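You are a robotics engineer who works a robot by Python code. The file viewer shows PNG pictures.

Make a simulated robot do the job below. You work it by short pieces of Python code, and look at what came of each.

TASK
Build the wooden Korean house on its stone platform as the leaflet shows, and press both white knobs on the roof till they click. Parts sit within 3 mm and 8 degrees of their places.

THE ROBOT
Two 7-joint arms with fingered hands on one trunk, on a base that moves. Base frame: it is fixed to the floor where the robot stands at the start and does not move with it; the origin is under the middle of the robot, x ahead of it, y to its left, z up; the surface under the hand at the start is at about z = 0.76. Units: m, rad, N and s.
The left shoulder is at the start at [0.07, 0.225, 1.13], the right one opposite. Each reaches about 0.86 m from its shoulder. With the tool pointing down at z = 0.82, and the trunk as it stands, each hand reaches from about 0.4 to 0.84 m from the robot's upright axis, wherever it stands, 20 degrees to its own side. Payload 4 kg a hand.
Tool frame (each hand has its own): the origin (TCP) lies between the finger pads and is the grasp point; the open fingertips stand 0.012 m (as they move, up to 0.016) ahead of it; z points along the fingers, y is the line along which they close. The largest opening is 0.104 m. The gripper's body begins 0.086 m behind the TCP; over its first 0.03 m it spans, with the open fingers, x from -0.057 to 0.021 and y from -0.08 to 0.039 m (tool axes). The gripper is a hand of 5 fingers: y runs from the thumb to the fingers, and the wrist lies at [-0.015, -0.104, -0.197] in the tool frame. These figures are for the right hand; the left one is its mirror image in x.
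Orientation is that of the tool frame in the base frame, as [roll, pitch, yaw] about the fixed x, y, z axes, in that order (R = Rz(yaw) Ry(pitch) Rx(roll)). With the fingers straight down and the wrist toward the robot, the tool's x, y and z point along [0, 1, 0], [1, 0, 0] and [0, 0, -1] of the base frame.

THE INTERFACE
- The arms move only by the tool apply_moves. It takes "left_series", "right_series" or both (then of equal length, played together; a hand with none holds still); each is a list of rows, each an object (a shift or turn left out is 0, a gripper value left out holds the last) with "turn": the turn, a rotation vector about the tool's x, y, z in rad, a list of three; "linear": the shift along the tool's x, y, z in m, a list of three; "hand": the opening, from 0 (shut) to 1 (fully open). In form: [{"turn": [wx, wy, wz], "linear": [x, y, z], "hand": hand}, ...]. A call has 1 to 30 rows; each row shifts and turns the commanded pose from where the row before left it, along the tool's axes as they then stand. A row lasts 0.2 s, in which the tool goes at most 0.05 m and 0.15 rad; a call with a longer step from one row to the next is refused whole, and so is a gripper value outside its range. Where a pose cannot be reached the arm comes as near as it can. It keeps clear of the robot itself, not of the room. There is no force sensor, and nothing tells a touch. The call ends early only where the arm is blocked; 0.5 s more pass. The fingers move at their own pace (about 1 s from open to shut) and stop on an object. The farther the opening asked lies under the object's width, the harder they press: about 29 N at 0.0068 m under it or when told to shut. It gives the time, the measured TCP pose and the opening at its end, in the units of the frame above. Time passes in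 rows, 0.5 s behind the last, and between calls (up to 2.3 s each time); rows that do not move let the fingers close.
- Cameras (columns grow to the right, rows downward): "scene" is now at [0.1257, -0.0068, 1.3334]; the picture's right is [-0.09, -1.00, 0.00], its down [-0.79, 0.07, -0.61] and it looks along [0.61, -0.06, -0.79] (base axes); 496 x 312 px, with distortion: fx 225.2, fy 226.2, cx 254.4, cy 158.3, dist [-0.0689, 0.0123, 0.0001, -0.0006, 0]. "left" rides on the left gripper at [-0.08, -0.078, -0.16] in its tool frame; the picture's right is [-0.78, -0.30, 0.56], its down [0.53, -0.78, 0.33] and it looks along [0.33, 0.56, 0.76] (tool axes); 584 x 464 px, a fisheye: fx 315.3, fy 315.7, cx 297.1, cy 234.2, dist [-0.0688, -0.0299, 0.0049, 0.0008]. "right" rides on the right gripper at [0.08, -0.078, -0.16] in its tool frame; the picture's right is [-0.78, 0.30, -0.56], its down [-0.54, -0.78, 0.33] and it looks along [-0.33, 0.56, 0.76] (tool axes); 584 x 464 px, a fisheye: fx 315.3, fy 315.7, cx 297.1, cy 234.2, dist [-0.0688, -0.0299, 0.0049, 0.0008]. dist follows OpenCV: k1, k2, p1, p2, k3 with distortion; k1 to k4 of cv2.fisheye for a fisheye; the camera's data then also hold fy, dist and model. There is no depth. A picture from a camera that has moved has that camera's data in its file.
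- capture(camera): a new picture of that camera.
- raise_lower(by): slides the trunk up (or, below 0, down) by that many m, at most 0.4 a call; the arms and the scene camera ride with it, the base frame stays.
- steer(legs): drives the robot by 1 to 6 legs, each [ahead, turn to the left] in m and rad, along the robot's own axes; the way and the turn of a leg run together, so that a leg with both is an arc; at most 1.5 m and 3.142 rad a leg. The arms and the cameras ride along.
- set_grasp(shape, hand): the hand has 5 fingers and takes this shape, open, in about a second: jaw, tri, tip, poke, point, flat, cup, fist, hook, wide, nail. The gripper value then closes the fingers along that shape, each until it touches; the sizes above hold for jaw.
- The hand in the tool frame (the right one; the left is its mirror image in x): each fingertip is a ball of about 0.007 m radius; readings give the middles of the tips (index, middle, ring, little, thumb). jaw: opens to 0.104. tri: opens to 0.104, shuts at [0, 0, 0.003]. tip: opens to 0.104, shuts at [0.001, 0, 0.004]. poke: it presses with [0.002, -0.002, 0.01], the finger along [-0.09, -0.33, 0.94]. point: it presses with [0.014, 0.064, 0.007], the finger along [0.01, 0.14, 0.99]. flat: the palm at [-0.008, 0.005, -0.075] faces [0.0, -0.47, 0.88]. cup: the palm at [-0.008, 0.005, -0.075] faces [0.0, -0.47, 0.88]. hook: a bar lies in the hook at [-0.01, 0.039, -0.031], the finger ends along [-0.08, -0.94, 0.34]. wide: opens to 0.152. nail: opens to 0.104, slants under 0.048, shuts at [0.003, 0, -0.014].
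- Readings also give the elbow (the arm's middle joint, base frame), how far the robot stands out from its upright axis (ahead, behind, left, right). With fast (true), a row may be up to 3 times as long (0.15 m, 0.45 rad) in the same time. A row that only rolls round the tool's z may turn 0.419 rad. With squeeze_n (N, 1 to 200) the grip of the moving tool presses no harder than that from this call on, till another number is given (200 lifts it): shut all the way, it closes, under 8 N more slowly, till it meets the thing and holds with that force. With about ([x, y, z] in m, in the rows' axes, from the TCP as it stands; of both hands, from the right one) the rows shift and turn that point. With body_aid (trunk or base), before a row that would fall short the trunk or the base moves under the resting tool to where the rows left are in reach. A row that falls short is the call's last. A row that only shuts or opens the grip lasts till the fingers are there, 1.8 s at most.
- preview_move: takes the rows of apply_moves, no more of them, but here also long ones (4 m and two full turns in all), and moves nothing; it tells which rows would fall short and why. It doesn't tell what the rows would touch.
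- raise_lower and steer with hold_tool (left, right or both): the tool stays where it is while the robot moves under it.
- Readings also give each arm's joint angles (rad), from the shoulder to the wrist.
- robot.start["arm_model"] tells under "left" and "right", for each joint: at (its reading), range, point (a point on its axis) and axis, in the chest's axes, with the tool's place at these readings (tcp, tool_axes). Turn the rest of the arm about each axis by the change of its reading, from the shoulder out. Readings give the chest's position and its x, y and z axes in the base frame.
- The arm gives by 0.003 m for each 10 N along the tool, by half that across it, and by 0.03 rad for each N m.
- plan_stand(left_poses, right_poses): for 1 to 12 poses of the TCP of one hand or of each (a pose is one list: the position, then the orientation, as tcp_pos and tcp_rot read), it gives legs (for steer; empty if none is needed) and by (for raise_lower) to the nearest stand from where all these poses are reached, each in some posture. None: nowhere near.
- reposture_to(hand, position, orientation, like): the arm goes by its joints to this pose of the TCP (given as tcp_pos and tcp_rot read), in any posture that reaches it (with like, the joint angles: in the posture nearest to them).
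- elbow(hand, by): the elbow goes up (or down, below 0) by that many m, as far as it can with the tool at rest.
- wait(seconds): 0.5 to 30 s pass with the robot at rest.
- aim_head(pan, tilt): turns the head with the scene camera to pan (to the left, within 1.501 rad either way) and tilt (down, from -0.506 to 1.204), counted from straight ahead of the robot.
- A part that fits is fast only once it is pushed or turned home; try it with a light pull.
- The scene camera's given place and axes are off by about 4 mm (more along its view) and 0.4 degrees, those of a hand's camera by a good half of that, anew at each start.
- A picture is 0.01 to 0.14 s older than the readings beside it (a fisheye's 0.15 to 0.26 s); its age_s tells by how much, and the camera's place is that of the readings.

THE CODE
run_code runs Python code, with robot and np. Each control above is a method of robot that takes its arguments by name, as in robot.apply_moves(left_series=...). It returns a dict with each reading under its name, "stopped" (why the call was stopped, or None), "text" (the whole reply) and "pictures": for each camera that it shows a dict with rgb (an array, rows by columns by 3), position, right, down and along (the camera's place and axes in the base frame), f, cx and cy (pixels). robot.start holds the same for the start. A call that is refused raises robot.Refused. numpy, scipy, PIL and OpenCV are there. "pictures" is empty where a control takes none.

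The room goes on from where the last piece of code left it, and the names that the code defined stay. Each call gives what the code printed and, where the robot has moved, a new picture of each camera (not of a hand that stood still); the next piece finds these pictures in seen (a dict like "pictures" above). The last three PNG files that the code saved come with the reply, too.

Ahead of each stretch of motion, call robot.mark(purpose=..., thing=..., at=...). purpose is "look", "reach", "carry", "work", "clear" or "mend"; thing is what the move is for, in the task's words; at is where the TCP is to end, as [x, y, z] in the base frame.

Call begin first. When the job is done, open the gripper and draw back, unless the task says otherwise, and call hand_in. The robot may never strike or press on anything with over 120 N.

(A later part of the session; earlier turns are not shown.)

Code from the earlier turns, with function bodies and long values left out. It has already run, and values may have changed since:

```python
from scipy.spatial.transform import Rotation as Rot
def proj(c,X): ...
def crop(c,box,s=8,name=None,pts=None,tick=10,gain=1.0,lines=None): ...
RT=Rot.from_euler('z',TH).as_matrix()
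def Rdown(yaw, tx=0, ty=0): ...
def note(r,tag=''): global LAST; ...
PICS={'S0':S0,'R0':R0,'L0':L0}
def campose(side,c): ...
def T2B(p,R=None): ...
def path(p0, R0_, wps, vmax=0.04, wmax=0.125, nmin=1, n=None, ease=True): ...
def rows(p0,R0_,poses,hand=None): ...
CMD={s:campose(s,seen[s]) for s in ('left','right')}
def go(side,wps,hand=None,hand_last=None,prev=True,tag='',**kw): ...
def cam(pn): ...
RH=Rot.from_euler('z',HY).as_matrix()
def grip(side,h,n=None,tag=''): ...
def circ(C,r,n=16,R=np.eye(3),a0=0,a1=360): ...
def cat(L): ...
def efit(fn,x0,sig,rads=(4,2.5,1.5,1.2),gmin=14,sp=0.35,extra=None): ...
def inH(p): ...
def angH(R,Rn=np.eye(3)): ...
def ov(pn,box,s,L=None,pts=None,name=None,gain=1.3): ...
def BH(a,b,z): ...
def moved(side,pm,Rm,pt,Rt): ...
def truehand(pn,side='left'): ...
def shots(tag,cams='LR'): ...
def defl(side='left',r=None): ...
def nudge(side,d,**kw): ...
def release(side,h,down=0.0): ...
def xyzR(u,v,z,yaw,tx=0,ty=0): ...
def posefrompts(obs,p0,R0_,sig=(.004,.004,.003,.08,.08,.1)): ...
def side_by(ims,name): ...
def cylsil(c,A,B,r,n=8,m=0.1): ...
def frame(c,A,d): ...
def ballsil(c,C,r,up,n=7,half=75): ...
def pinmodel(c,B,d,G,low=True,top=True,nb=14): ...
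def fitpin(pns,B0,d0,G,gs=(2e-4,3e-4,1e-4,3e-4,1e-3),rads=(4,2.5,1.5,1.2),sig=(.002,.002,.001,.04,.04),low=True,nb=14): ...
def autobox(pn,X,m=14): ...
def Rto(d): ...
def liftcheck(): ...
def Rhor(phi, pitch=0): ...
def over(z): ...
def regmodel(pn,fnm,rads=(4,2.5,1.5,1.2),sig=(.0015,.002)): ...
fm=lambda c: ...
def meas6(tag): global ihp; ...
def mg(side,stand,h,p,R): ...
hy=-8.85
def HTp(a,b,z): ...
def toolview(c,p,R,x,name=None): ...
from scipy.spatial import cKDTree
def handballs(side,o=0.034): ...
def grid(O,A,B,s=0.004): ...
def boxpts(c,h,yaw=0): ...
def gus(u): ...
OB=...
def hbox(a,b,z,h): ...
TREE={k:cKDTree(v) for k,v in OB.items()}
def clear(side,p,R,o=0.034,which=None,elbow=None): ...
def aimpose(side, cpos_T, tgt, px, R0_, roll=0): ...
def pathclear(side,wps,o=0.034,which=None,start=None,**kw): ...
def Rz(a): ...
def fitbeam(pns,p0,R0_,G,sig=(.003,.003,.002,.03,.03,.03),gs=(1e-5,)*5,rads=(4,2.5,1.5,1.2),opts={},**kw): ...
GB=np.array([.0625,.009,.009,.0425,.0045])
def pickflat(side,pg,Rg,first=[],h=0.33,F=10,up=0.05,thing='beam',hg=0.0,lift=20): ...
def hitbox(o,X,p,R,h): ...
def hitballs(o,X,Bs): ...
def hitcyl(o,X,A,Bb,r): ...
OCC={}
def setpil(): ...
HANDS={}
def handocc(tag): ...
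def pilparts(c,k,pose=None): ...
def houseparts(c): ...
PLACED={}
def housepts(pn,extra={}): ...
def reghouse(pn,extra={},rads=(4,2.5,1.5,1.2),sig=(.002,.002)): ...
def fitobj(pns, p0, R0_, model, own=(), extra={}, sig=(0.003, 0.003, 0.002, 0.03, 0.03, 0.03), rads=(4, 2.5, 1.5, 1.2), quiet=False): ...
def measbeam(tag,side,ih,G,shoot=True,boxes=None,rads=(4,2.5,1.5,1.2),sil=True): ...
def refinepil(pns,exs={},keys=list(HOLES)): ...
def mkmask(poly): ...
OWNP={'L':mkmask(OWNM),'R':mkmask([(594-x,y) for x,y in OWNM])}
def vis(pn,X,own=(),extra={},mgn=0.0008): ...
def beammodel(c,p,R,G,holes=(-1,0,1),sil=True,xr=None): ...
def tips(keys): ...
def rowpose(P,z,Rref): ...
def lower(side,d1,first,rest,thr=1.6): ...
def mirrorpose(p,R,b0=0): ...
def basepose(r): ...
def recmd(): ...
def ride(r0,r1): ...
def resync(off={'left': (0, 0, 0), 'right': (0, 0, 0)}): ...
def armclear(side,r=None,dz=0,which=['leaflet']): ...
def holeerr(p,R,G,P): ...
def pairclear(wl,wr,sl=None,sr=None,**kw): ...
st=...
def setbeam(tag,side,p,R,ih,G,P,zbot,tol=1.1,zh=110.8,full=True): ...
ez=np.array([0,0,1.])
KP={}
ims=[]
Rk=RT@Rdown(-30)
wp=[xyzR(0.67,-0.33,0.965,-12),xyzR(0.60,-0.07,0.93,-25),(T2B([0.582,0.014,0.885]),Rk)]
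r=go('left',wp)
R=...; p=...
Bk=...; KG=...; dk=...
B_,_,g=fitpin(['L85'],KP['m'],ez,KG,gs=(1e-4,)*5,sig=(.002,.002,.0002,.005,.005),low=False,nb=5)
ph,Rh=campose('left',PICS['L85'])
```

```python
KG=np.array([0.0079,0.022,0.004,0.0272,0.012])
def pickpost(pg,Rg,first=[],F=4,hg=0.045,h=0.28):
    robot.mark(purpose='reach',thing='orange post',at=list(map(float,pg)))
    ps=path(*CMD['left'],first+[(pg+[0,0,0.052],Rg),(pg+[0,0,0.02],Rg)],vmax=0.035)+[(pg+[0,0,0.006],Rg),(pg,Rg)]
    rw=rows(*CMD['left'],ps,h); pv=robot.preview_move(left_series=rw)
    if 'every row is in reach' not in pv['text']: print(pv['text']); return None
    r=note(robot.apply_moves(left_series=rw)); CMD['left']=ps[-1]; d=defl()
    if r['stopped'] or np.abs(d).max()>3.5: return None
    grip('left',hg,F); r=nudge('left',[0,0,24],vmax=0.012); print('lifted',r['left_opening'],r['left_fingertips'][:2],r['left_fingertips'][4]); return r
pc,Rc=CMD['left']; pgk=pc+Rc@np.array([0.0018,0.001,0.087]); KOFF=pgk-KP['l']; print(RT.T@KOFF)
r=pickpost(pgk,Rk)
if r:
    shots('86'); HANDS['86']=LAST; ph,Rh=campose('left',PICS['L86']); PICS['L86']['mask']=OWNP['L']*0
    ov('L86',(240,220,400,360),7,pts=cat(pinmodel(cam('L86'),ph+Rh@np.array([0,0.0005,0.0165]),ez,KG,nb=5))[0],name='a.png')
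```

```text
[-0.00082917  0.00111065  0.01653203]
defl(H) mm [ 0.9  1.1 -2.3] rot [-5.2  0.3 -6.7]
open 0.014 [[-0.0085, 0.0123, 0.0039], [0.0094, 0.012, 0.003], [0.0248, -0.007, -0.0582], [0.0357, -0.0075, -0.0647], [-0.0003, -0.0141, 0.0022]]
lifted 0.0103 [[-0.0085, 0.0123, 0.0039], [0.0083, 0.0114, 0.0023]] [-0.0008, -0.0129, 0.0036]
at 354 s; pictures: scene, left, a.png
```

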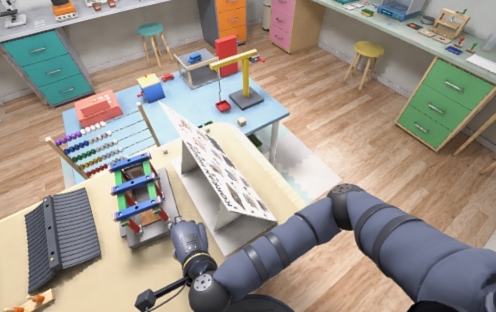

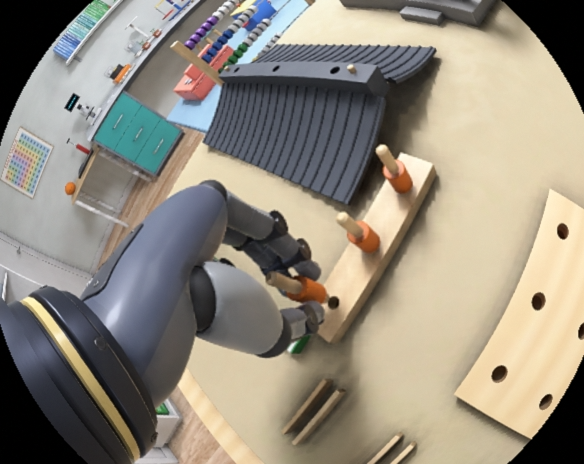

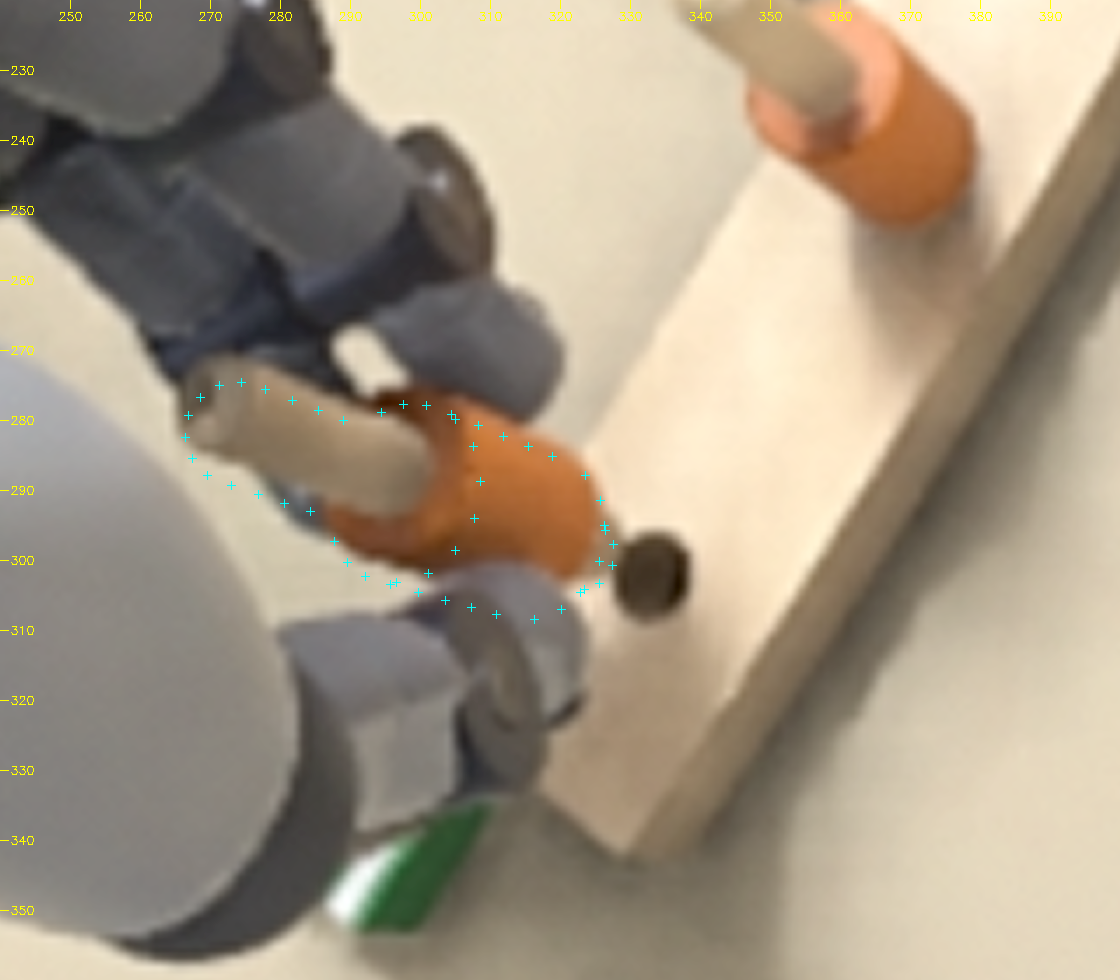

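```python
PM=mkmask([(0,275),(150,197),(215,175),(285,205),(312,240),(322,268),(314,279),(296,273),(285,275),(262,268),(268,290),(283,306),(302,301),(318,299),(326,310),(329,330),(275,364),(150,464),(0,464)])
def holepos(k): p,R,G=PLACED[k]; return p+R[:,2]*G[2]
def postmodel(c,B,d,G,low=True):
    rb,L,rp,lt,ll=G; T=B+d*L; F=frame(c,B,d)
    S=cylsil(c,B,T,rb,7)+[circ(B,rb,7,F,-65,65),circ(T,rb,7,F,-70,70),circ(T,rb,3,F,95,130),circ(T,rb,3,F,-130,-95)]+cylsil(c,T+d*0.008,T+d*(lt-0.002),rp,7)+[ballsil(c,T+d*(lt-rp),rp,d)]
    if low: S+=cylsil(c,B-d*0.004,B-d*(ll-0.002),rp,4)+[ballsil(c,B-d*(ll-rp),rp,-d,5,60)]
    return S
def measpost(tag,ihp,hk,shoot=True,rads=(4,2.5,1.5,1.2),free=False):
    global KG
    if shoot: shots(tag); defl()
    HANDS.setdefault(tag,LAST); pns=['L'+tag,'R'+tag]
    ph,Rh=campose('left',PICS['L'+tag]); B0=ph+Rh@ihp[0]; d0=Rh@ihp[1]; ex={'held':('cyl',B0-d0*0.014,B0+d0*0.05,0.011)}
    HX={}
    for pn in pns: PICS[pn]['mask']=None; HX[pn]=reghouse(pn,ex)
    ph,Rh=truehand('L'+tag); B0=ph+Rh@ihp[0]; d0=Rh@ihp[1]; cs=[cam(p) for p in pns]; F=frame(cs[0],B0,d0)
    def pose(x):
        d=Rot.from_rotvec(F[:,:2]@x[3:5]).apply(d0); return B0+x[:3]+(d0-d)*0.013,d
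    ms=[]
    for c,pn in zip(cs,pns):
        X=cat(postmodel(c,B0,d0,KG,pn[0]=='R'))[0]
        if pn[0]=='L': uv=proj(c,X).round().astype(int); ms.append(PM[uv[:,1],uv[:,0]]==0)
        else:
            hb=handballs('left',0.0103)[:-8]; ms.append(~hitballs(c['position'],X,np.c_[ph+hb[:,:3]@Rh.T,hb[:,3]-0.001])&np.array([not hitbox(c['position'],x[None],*OCC[hk][1:])[0] for x in X]))
    def fn(x):
        B,d=pose(x); return [(c,)+tuple(k[m] for k in cat(postmodel(c,B,d,x[5:],pn[0]=='R'))) for c,pn,m in zip(cs,pns,ms)]
    gs=(2e-4,5e-4,1e-4,1e-3,2e-3) if free else (1e-5,)*5
    x,sd,info=efit(fn,np.r_[np.zeros(5),KG],np.r_[.002,.002,.002,.05,.05,gs],rads); B,d=pose(x)
    if free: KG=x[5:]; print('KG',KG)
    tip=B-d*(KG[4]-0.002); e=RH.T@(holepos(hk)-tip)*1e3
    print('pred',inH(B0),'B',inH(B),'tilt',np.round(np.degrees(RH.T@d)[:2],1),'to go',np.round(e,1),'sd',np.round(sd[:5]*1e3,1),info)
    side_by([crop(c,autobox(pn,[B-d*0.03,B+d*0.05],22),7 if pn[0]=='L' else 8,pts=np.vstack([X,HX[pn]]),gain=1.4) for (c,X,_),pn in zip(fn(x),pns)],'a.png')
    return B,d,(Rh.T@(B-ph),Rh.T@d),e
ihp=(np.array([0,0.0018,0.0155]),np.array([0,0,-1.]))
def carrypost(hk,mid,z=22):
    robot.mark(purpose='carry',thing='orange post',at=list(map(float,holepos(hk)+[0,0,0.0165])))
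    Rp=RH@Rdown(-90); tp=holepos(hk)+[0,0,z*1e-3]-Rp@ihp[0]
    wp=mid+[(tp+[0,0,0.025]+RH@np.array([0,0.012,0]),Rp),(tp,Rp)]
    print(pathclear('left',wp,0.011,['house','blues','roof0','posts','leaflet']))
    return go('left',wp,vmax=0.04)
r=carrypost('bf',[xyzR(0.59,0.005,0.885,-35),xyzR(0.66,-0.14,0.96,-60),xyzR(0.745,-0.33,0.995,-90)])
if r: B,d,ihp,e=measpost('87',ihp,'bf',free=True)
```

```text
{'posts': (26, (-8, 19, -8), 0.0), 'blues': (26, (-8, 12, 4), 0.98), 'house': (37, (0, -12, 3), 0.98)}
defl(H) mm [ 0.5 -0.3  0. ] rot [-5.6  4.  -1. ]
L87 reg [ 4.14  0.48 -0.42 -0.55  7.22  0.19] sd [0.16 0.17 0.1  0.75 0.65 0.41] [(417, 434, 0.21)]
R87 reg [ 0.39 -1.54 -0.23 -0.24  2.37  0.24] sd [0.18 0.24 0.19 0.71 0.52 0.7 ] [(418, 458, 0.28)]
KG [0.00778595 0.02181431 0.00398496 0.02659472 0.01235963]
pred [8.660e+01 1.000e-01 1.299e+02] B [ 86.1   1.3 131.1] tilt [ 0.1 -3.3] to go [ -0.   -2.5 -11.3] sd [0.1 0.1 0.2 3.1 5.5] [(41, 45, 0.19), (64, 64, 0.2)]
at 358 s; pictures: scene, left, a.png
```

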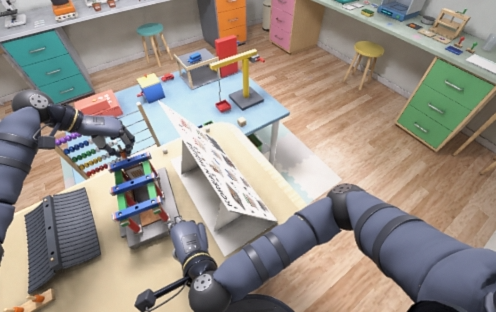

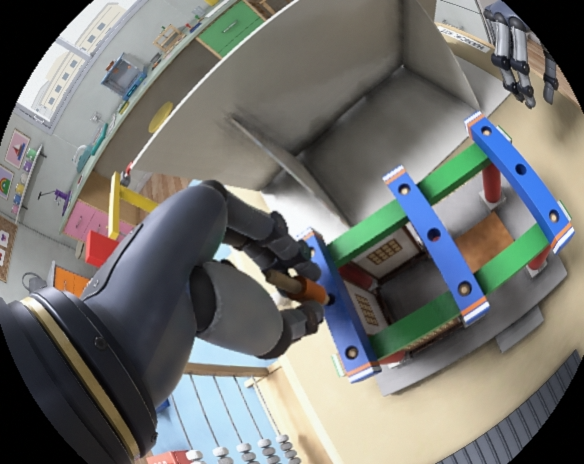

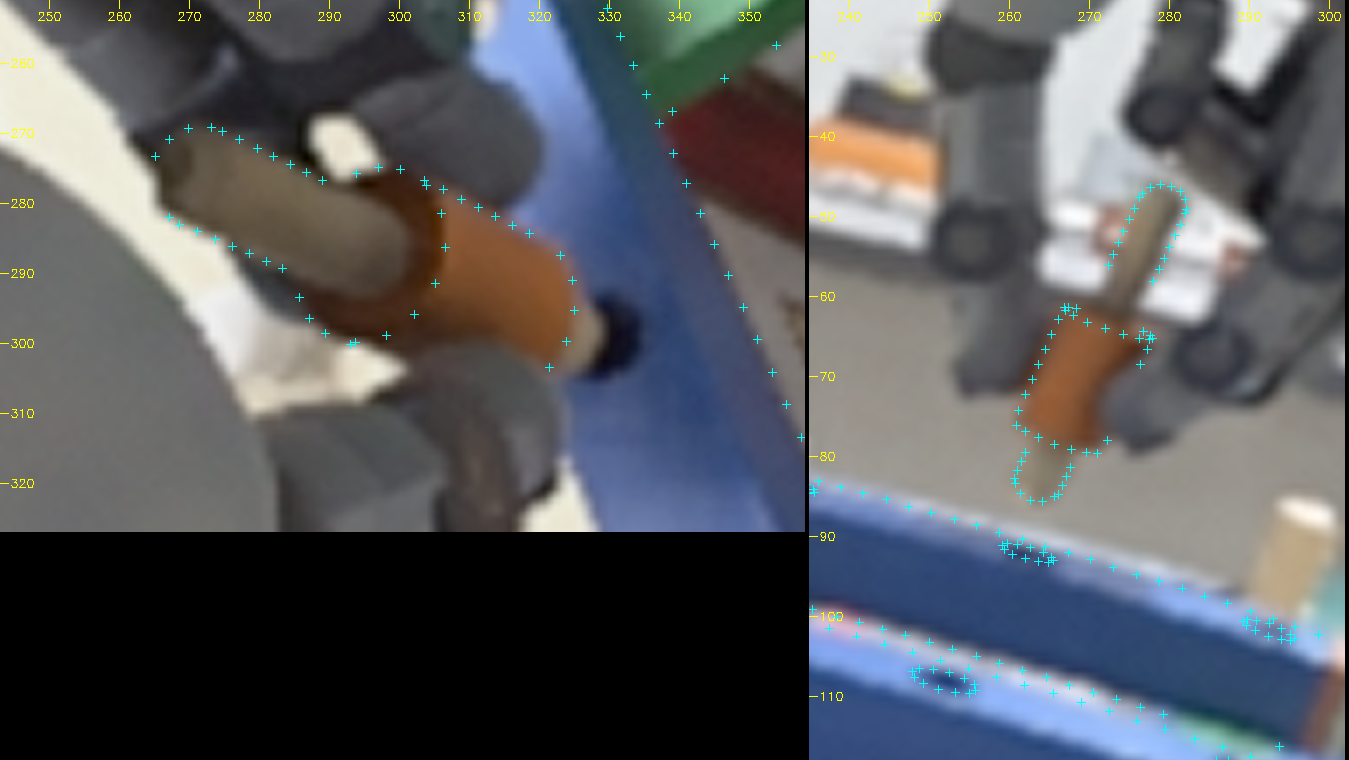

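```python
def setpost(tag,B,d,ihp,hk,tol=1.1):
    h=holepos(hk); q=h+[0,0,KG[4]+0.0026]; q[:2]=B[:2]+(q-B)[:2]*0.85
    go('left',[moved('left',B,np.eye(3),q,Rto(d) if d[2]<np.cos(0.02) else np.eye(3))],vmax=0.004,wmax=0.03,prev=False)
    B,d,ihp,e=measpost(tag,ihp,hk,rads=(3,2,1.2,1.2))
    if np.abs(e[:2]).max()<tol and d[2]>np.cos(0.045):
        z0=defl()[2]; zb=(B[2]-h[2])*1e3; ok=lower('left',e[:2]*0.7,zb-6,5.6,thr=z0+1.7); print('ok',ok)
        B,d,_,e=measpost(tag+'b',ihp,hk,rads=(3,2,1.2,1.2))
    return B,d,ihp,e
B,d,ihp,e=setpost('88',B,d,ihp,'bf')
```

```text
defl(H) mm [-0.3 -0.2 -2.2] rot [ 0.2  5.5 -2.1]
L88 reg [ 2.8   1.64  0.6  -1.63  7.13 -0.82] sd [0.15 0.16 0.1  0.71 0.64 0.4 ] [(423, 440, 0.27)]
R88 reg [ 0.4  -0.97 -0.4  -0.56  1.96 -0.26] sd [0.19 0.25 0.19 0.71 0.57 0.72] [(398, 441, 0.29)]
pred [8.590e+01 1.000e-01 1.242e+02] B [ 85.6   0.2 124.4] tilt [ 0.3 -0.3] to go [ 0.5 -0.8 -4.5] sd [0.1 0.1 0.1 4.4 5.4] [(34, 39, 0.29), (63, 63, 0.3)]
defl(H) mm [-0.3 -0.2 -2.2] rot [ 0.2  5.5 -2.1]
defl(H) mm [-0.4  0.7 -0.6] rot [-1.8  5.5 -2.1]
defl(H) mm [-0.4  0.4 -1.3] rot [-1.8  6.5 -2.1]
ok True
defl(H) mm [-0.5  0.3 -0.9] rot [-1.8  5.5 -2.1]
L88b reg [ 2.37  1.47  0.04 -1.48  8.89  1.71] sd [0.13 0.14 0.1  0.7  0.58 0.4 ] [(423, 436, 0.28)]
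R88b reg [ 0.5  -1.21 -0.37 -0.31  2.06  0.4 ] sd [0.18 0.25 0.19 0.7  0.55 0.73] [(391, 440, 0.29)]
pred [ 85.4  -0.8 110.5] B [ 85.3  -0.8 110.3] tilt [ 0.4 -0. ] to go [0.8 0.2 9.5] sd [0.1 0.1 0.2 4.  6.8] [(35, 39, 0.2), (41, 50, 0.29)]
at 362 s; pictures: scene, left, a.png
```

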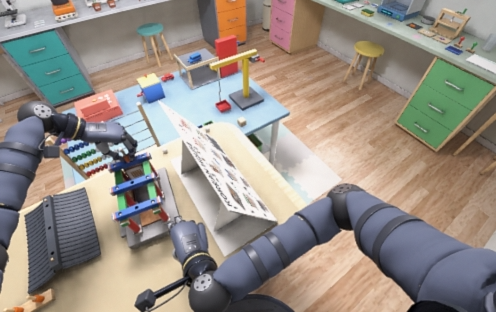

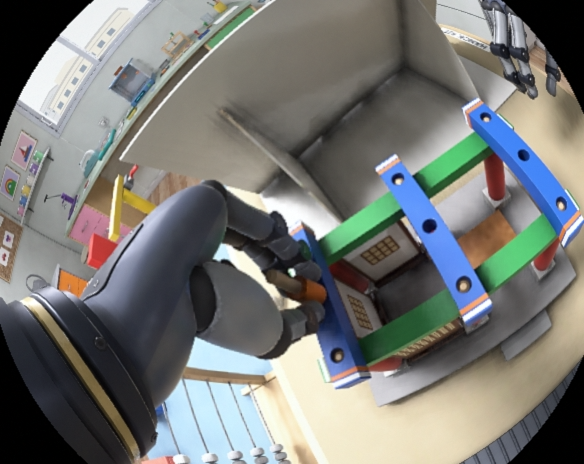

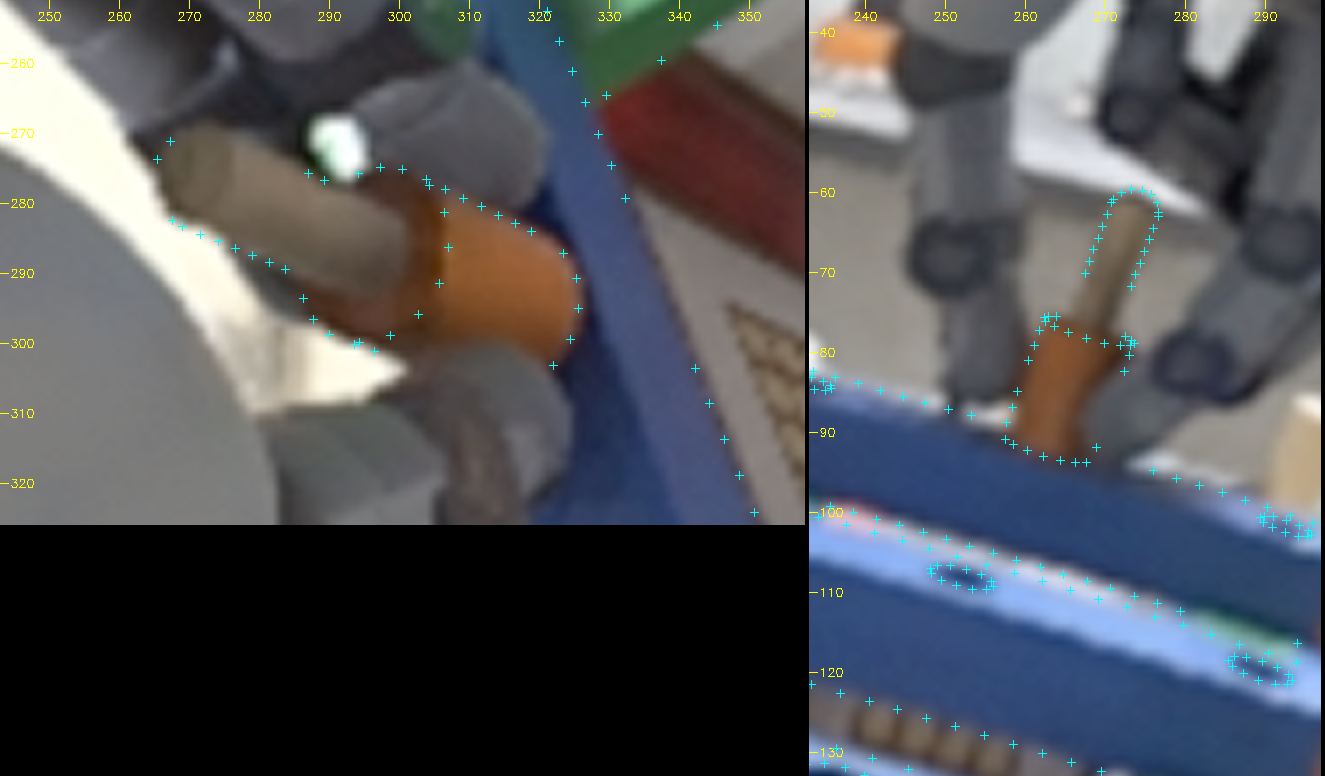

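```python
POST={}
def donepost(hk,B):
    POST[hk]=(np.r_[B[:2],holepos(hk)[2]],ez); Bp=POST[hk][0]
    OCC['K'+hk]=('cyl',Bp,Bp+ez*0.022,0.008); OCC['J'+hk]=('cyl',Bp+ez*0.022,Bp+ez*0.049,0.004)
    OB['up']=np.vstack([np.vstack([boxpts(RT.T@b+[0,0,.011],(.007,.007,.011)),boxpts(RT.T@b+[0,0,.036],(.0035,.0035,.014))]) for b,_ in POST.values()]); TREE['up']=cKDTree(OB['up'])
    p,R=CMD['left']; robot.mark(purpose='clear',thing='orange post',at=list(map(float,p+[0,0,0.05])))
    release('left',0.27); go('left',[(p+[0,0,0.052],R)],vmax=0.025,prev=False)
donepost('bf',B)
OB['posts']=np.vstack([boxpts((0.5848,-0.087,0.792),(.007,.007,.011)),boxpts((0.5848,-0.087,0.817),(.0035,.0035,.013))]); TREE['posts']=cKDTree(OB['posts'])
first=[xyzR(0.73,-0.32,0.995,-85),xyzR(0.61,-0.08,0.92,-40)]
r=pickpost(KP['m']+KOFF+[0,0,0.001],Rk,first)
if r and 0.007<r['left_opening']<0.014:
    ihp=(np.array([0,0.001,0.0155]),np.array([0,0,-1.]))
    r=carrypost('bm',[xyzR(0.588,-0.04,0.89,-35),xyzR(0.63,-0.17,0.965,-60),xyzR(0.68,-0.33,0.995,-90)])
    if r: B,d,ihp,e=measpost('89',ihp,'bm')
```

```text
defl(H) mm [ 0.6  0.8 -1.4] rot [-7.8  4.8 -5.7]
open 0.0113 [[-0.0092, 0.0107, 0.0037], [0.0091, 0.0112, 0.0033], [0.025, -0.0069, -0.061], [0.036, -0.0074, -0.0664], [-0.0006, -0.0133, 0.0024]]
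lifted 0.0113 [[-0.0092, 0.0107, 0.0037], [0.0091, 0.0112, 0.0033]] [-0.0006, -0.0133, 0.0024]
{'roof0': (54, (9, 12, 4), 0.0), 'posts': (26, (-8, 19, -8), 0.0), 'blues': (26, (9, 12, 4), 0.98), 'house': (37, (0, -12, 3), 0.98)}
defl(H) mm [0.2 0.  0.1] rot [-3.6  2.   1. ]
L89 reg [ 2.23 -0.28  0.63  0.7   1.41  0.4 ] sd [0.2  0.21 0.15 0.9  0.91 0.48] [(329, 345, 0.22)]
R89 reg [ 0.16 -1.55 -0.19 -0.59  2.15  0.49] sd [0.18 0.24 0.19 0.71 0.56 0.7 ] [(386, 431, 0.29)]
pred [1.000e-01 6.000e-01 1.316e+02] B [  0.9   0.8 131.8] tilt [ 0.3 -3.7] to go [ -0.7  -1.8 -12. ] sd [0.1 0.1 0.1 3.  4.5] [(36, 44, 0.18), (53, 62, 0.27)]
at 375 s; pictures: scene, left, a.png
```

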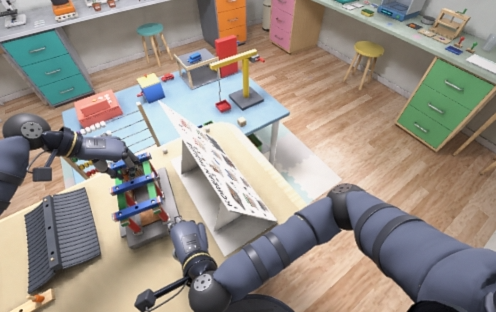

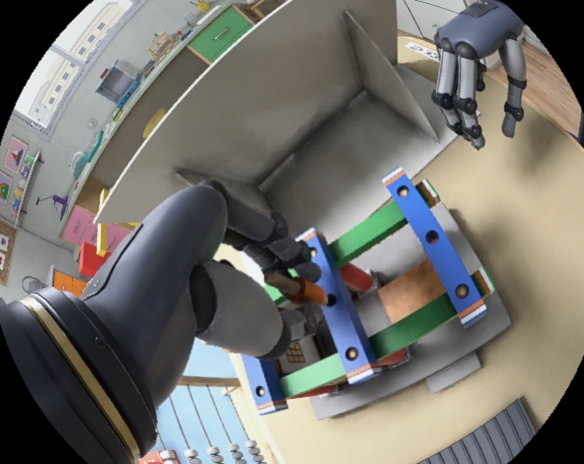

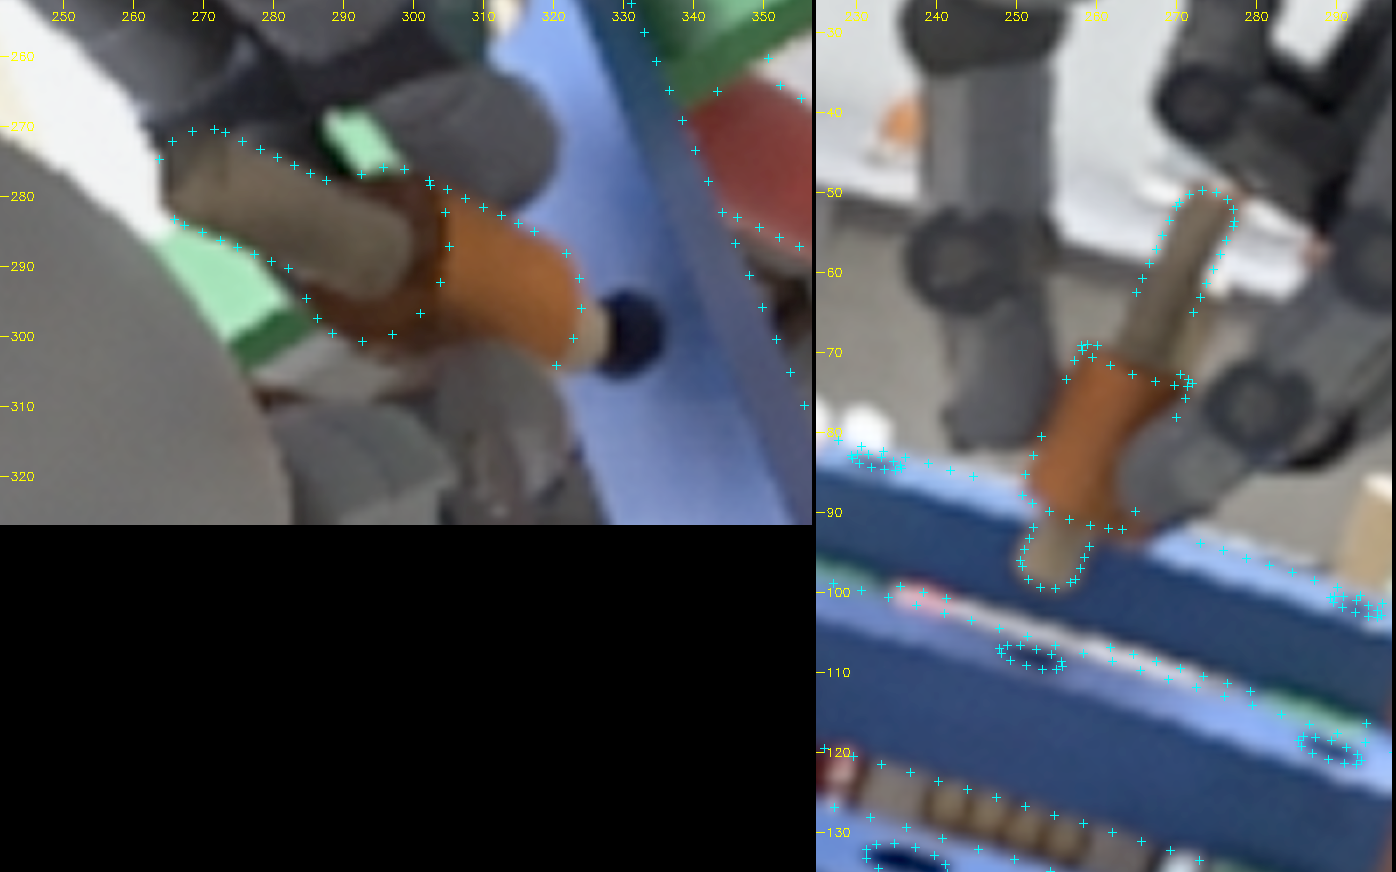

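```python
IHK=ihp
B,d,ihp,e=setpost('90',B,d,ihp,'bm')
```

```text
defl(H) mm [-1.3  1.6 -0.8] rot [ 1.6  5.  -0.2]
L90 reg [ 0.18  0.99  0.56  1.4   1.76 -1.29] sd [0.17 0.19 0.14 0.84 0.83 0.45] [(345, 355, 0.25)]
R90 reg [ 0.33 -1.16 -0.51 -0.98  1.3   0.57] sd [0.19 0.25 0.19 0.74 0.59 0.74] [(368, 409, 0.31)]
pred [ -1.    1.1 123.9] B [ -1.2   1.1 123.5] tilt [-2.5  1.8] to go [ 0.8 -1.2 -3.6] sd [0.1 0.1 0.1 4.7 5.3] [(34, 38, 0.35), (56, 64, 0.21)]
at 377 s; pictures: scene, left, a.png
```

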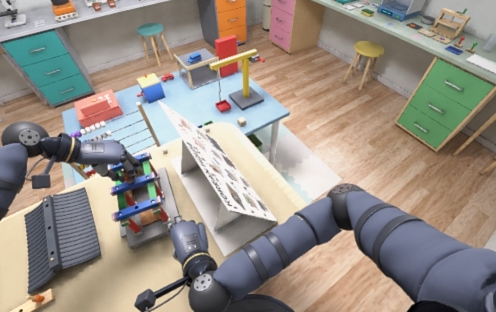

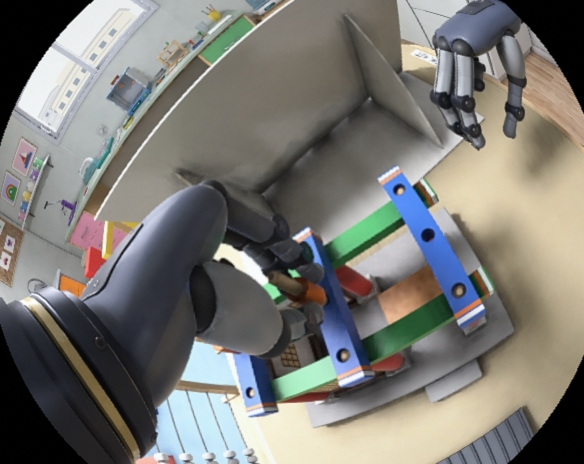

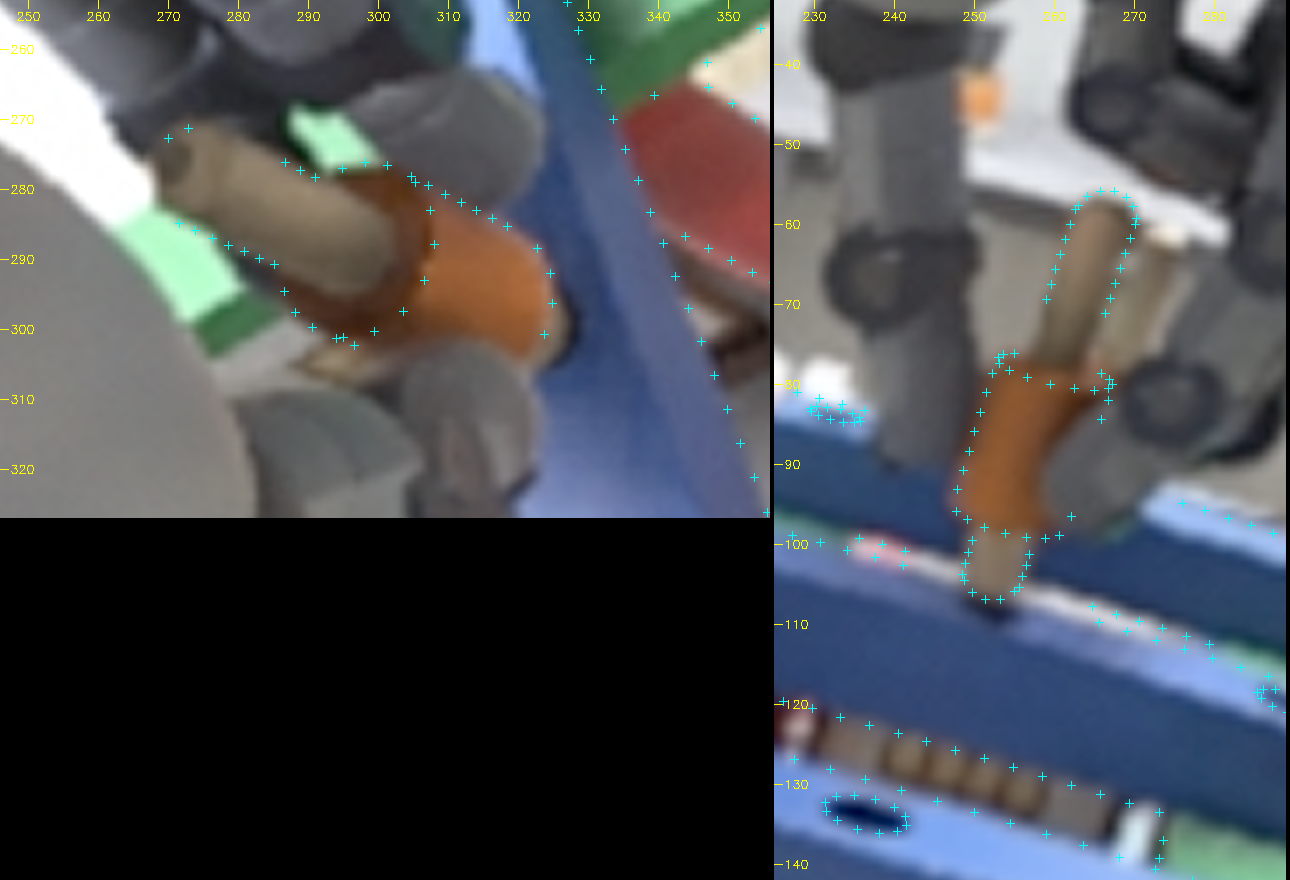

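```python
B,d,ihp,e=setpost('91',B,d,ihp,'bm')
```

```text
defl(H) mm [-1.   0.9 -1. ] rot [-2.3  2.6 -1.6]
L91 reg [ 1.43  0.98  0.8  -0.81  2.72 -0.02] sd [0.19 0.2  0.13 0.91 0.84 0.47] [(341, 358, 0.29)]
R91 reg [ 0.55 -1.1  -0.55 -1.14  1.25  0.25] sd [0.19 0.25 0.2  0.72 0.59 0.73] [(368, 409, 0.31)]
pred [  0.3  -0.6 123.9] B [  0.2  -0.4 123.9] tilt [ 0.2 -0.4] to go [-0.1  0.  -4.1] sd [0.1 0.1 0.1 3.7 5. ] [(37, 40, 0.31), (51, 62, 0.29)]
defl(H) mm [-1.   0.9 -1. ] rot [-2.3  2.6 -1.6]
defl(H) mm [-1.2  0.2 -0.4] rot [-0.3  1.6 -2.7]
defl(H) mm [-0.5  1.6 -0.9] rot [-1.3  1.6 -3.7]
ok True
defl(H) mm [-0.5  1.6 -1. ] rot [-1.3  1.6 -3.7]
L91b reg [ 0.92  1.87  0.84 -1.13  0.16  0.96] sd [0.18 0.18 0.13 0.83 0.86 0.46] [(346, 356, 0.32)]
R91b reg [ 0.28 -1.09 -0.49 -1.4   1.2   0.33] sd [0.2  0.25 0.2  0.73 0.64 0.74] [(357, 392, 0.33)]
pred [7.000e-01 1.000e-01 1.095e+02] B [  0.4  -0.2 109.7] tilt [ 0.3 -0.3] to go [-0.3 -0.3 10.2] sd [0.1 0.1 0.1 4.  5.5] [(32, 41, 0.23), (38, 49, 0.16)]
at 381 s; pictures: scene, left, a.png
```

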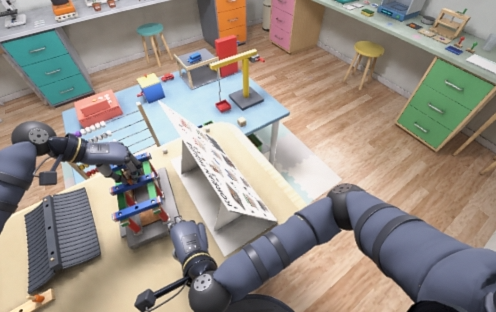

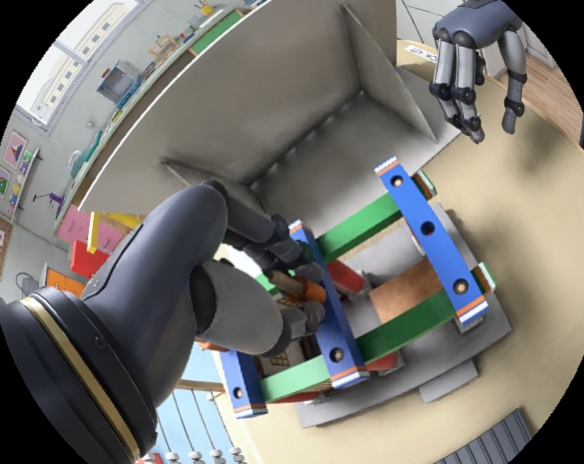

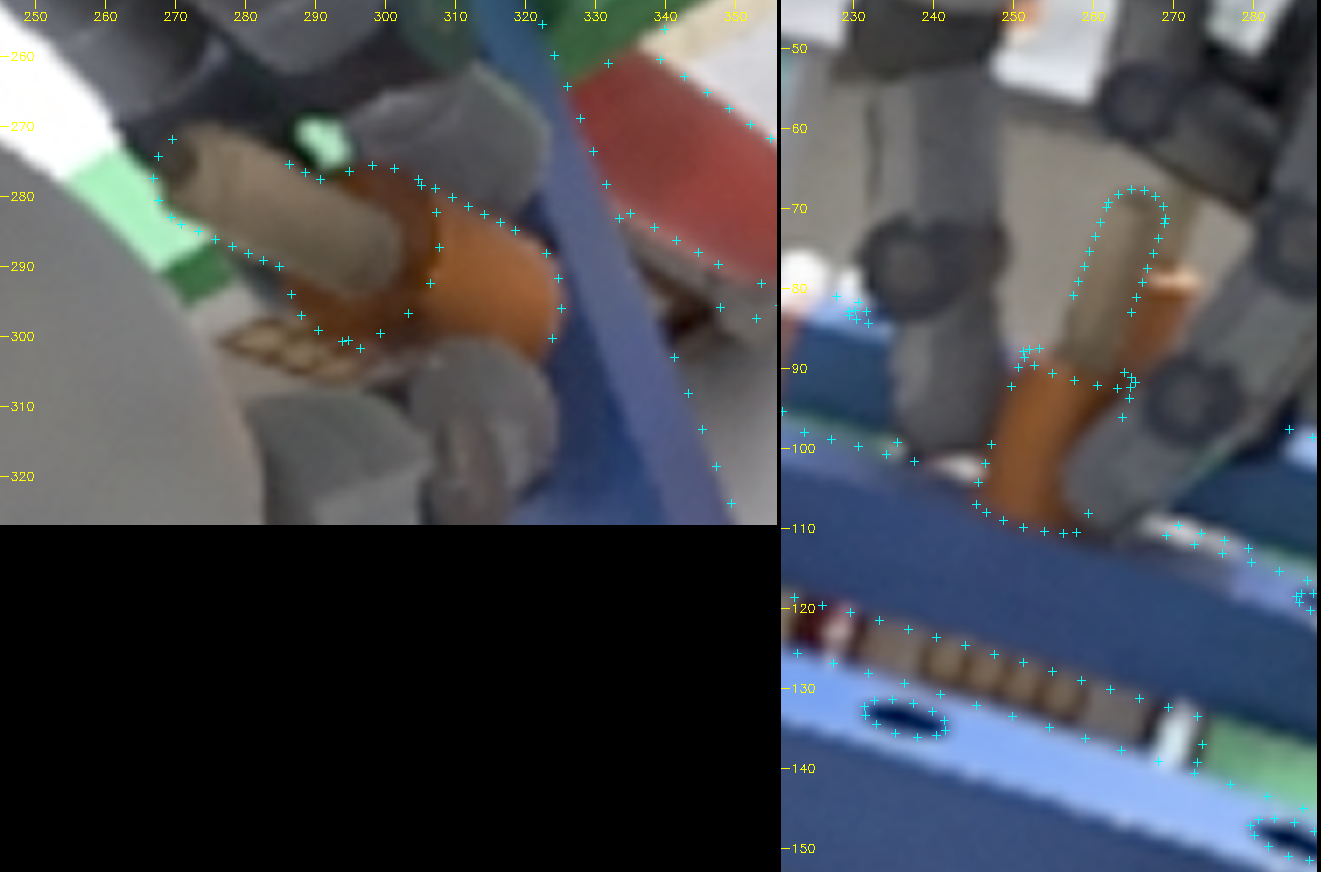

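```python
donepost('bm',B)
first=[xyzR(0.665,-0.32,0.99,-85),xyzR(0.60,-0.125,0.92,-42)]
pg=KP['r']+KOFF+[0,0,0.0008]
print(pathclear('left',first+[(pg+[0,0,0.052],Rk),(pg,Rk)],0.028,['roof0','up','house']))
r=pickpost(pg,Rk,first)
if r and 0.007<r['left_opening']<0.014:
    ihp=(np.array([0,0.0005,0.0155]),np.array([0,0.03,-1.]))
    r=carrypost('bn',[xyzR(0.583,-0.095,0.89,-35),xyzR(0.585,-0.20,0.96,-62),xyzR(0.60,-0.33,0.99,-90)],z=20)
    if r: B,d,ihp,e=measpost('92',ihp,'bn')
```

```text
{'up': (10, (9, 21, 4), 0.02), 'roof0': (16, (9, 27, -8), 0.98)}
defl(H) mm [-1.1 -0.2 -1.2] rot [-4.8  1.4 -7.7]
open 0.0107 [[-0.009, 0.0118, 0.0039], [0.0091, 0.0112, 0.0031], [0.025, -0.0067, -0.0587], [0.0367, -0.0083, -0.0649], [-0.0001, -0.0133, 0.0027]]
lifted 0.01 [[-0.009, 0.0118, 0.0039], [0.0091, 0.0112, 0.0031]] [-0.0001, -0.0133, 0.0027]
{'roof0': (38, (9, 12, 4), 0.0), 'posts': (2, (-8, 12, 4), 0.0), 'blues': (25, (9, 12, 4), 0.98), 'house': (36, (-8, 12, 4), 0.98)}
defl(H) mm [-1.8 -0.5 -0.6] rot [-4.6  4.  -4. ]
L92 reg [ 1.77  1.29  0.35 -0.62  1.91 -0.57] sd [0.18 0.27 0.22 0.9  0.81 0.64] [(255, 291, 0.31)]
R92 reg [ 0.67 -0.88 -0.6  -0.07  2.13 -1.77] sd [0.2  0.26 0.22 0.74 0.72 0.75] [(308, 340, 0.3)]
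pred [-86.   -0.3 128.1] B [-86.6  -1.  131. ] tilt [-0.2 -3. ] to go [  2.2  -0.  -10.7] sd [0.1 0.1 0.1 5.8 6.6] [(18, 44, 0.35), (34, 62, 0.41)]
at 394 s; pictures: scene, left, a.png
```

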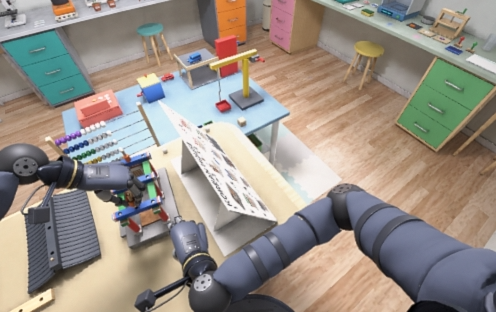

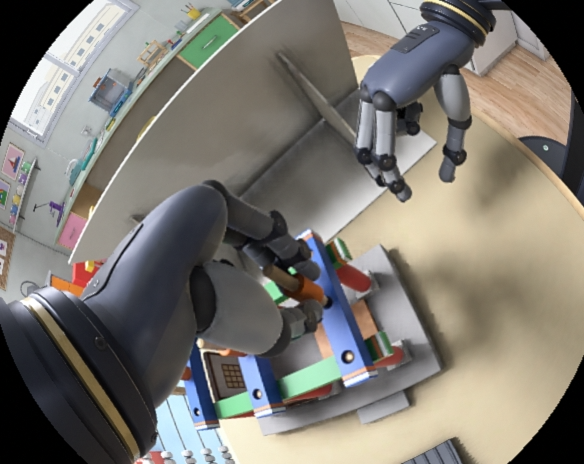

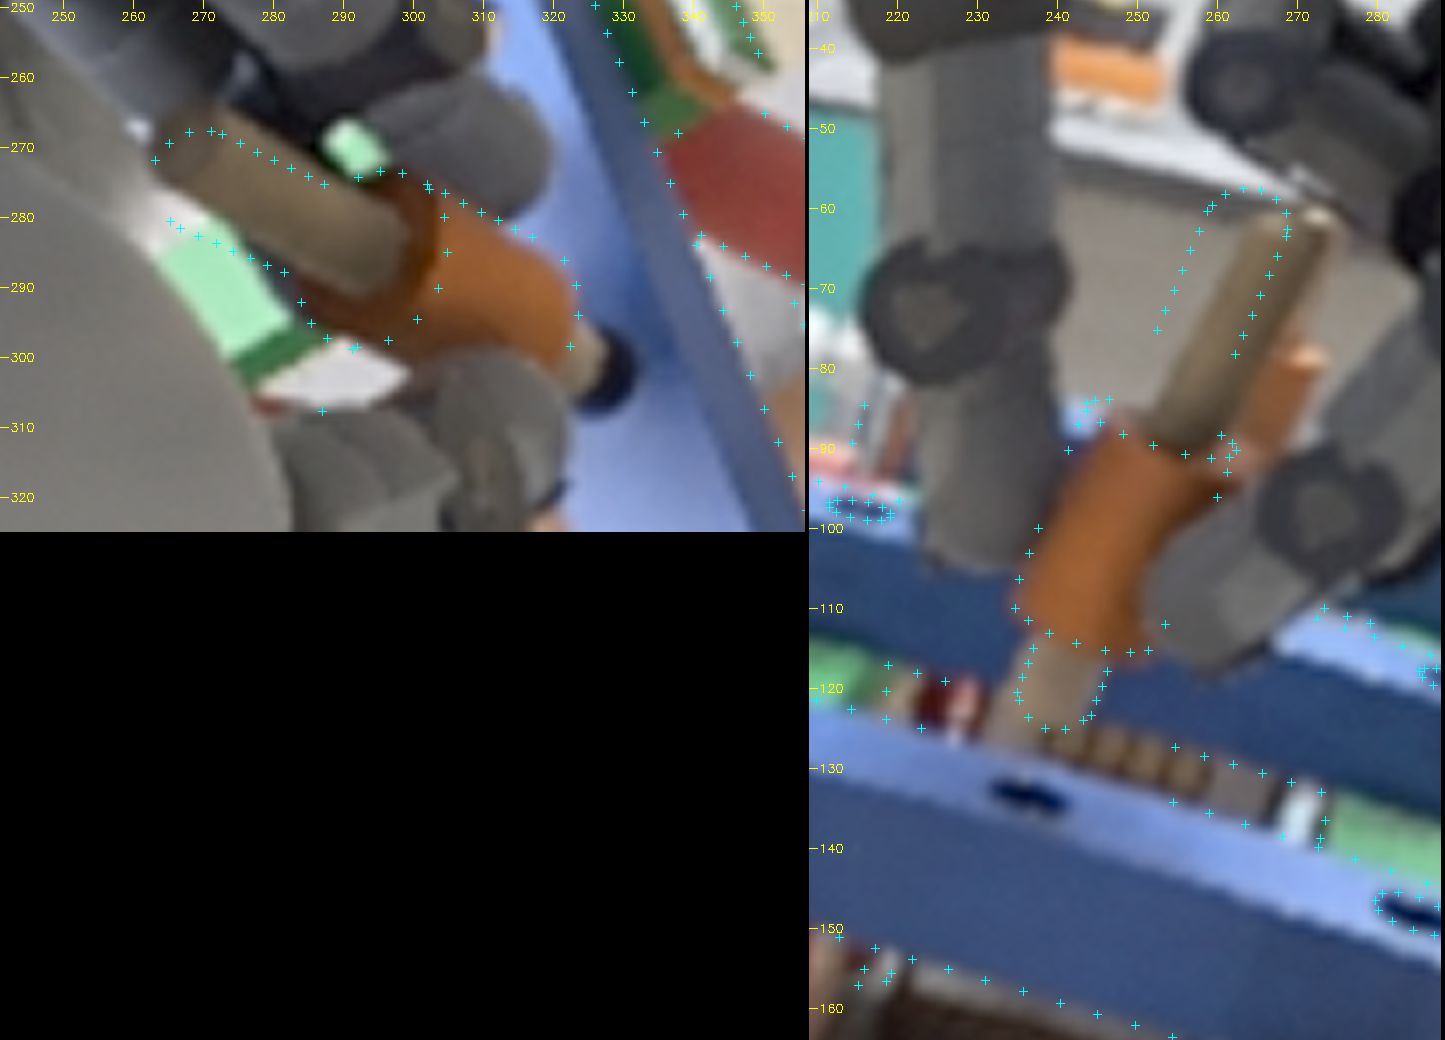

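```python
obs=[('L92',(269,270.5),(0,0,46)),('L92',(293,285.5),(0,0,22)),('R92',(268,62.5),(0,0,47)),('R92',(254.5,90),(0,0,22)),('R92',(241.5,112.5),(0,0,0))]
p,R=posefrompts(obs,B,np.eye(3),sig=(.004,.004,.004,.2,.2,.001)); ph,Rh=truehand('L92'); ihp=(Rh.T@(p-ph),Rh.T@R[:,2]); print(ihp)
B,d,ihp,e=measpost('92',ihp,'bn',shoot=False,rads=(2.5,2,1.5,1.2)); print(ihp,LAST['left_fingertips'])
```

```text
pts res [-0.3 -0.2  0.6  0.3  0.1  0.5 -0.7 -0.5  0.8 -0.1]
(array([0.00122347, 0.00032893, 0.01426063]), array([-0.04531177,  0.1473393 , -0.98804756]))
L92 reg [ 1.82  1.32  0.44 -0.66  2.19 -0.66] sd [0.17 0.27 0.22 0.91 0.8  0.63] [(258, 292, 0.31)]
R92 reg [ 0.66 -0.87 -0.55 -0.11  2.3  -1.76] sd [0.2  0.26 0.22 0.74 0.72 0.76] [(312, 342, 0.3)]
pred [-8.480e+01 -1.000e-01  1.294e+02] B [-85.5  -0.7 129.9] tilt [-0.7 -8.7] to go [ 1.  -1.4 -9.7] sd [0.1 0.1 0.1 3.6 4.4] [(31, 35, 0.18), (54, 64, 0.2)]
(array([0.00052673, 0.00090697, 0.01379023]), array([-0.01945341,  0.15587337, -0.98758547])) [[-0.009, 0.0118, 0.0039], [0.0085, 0.0113, 0.0036], [0.0255, -0.0062, -0.0622], [0.0363, -0.0071, -0.0677], [0.0001, -0.0118, 0.0013]]
at 394 s; pictures: a.png
```

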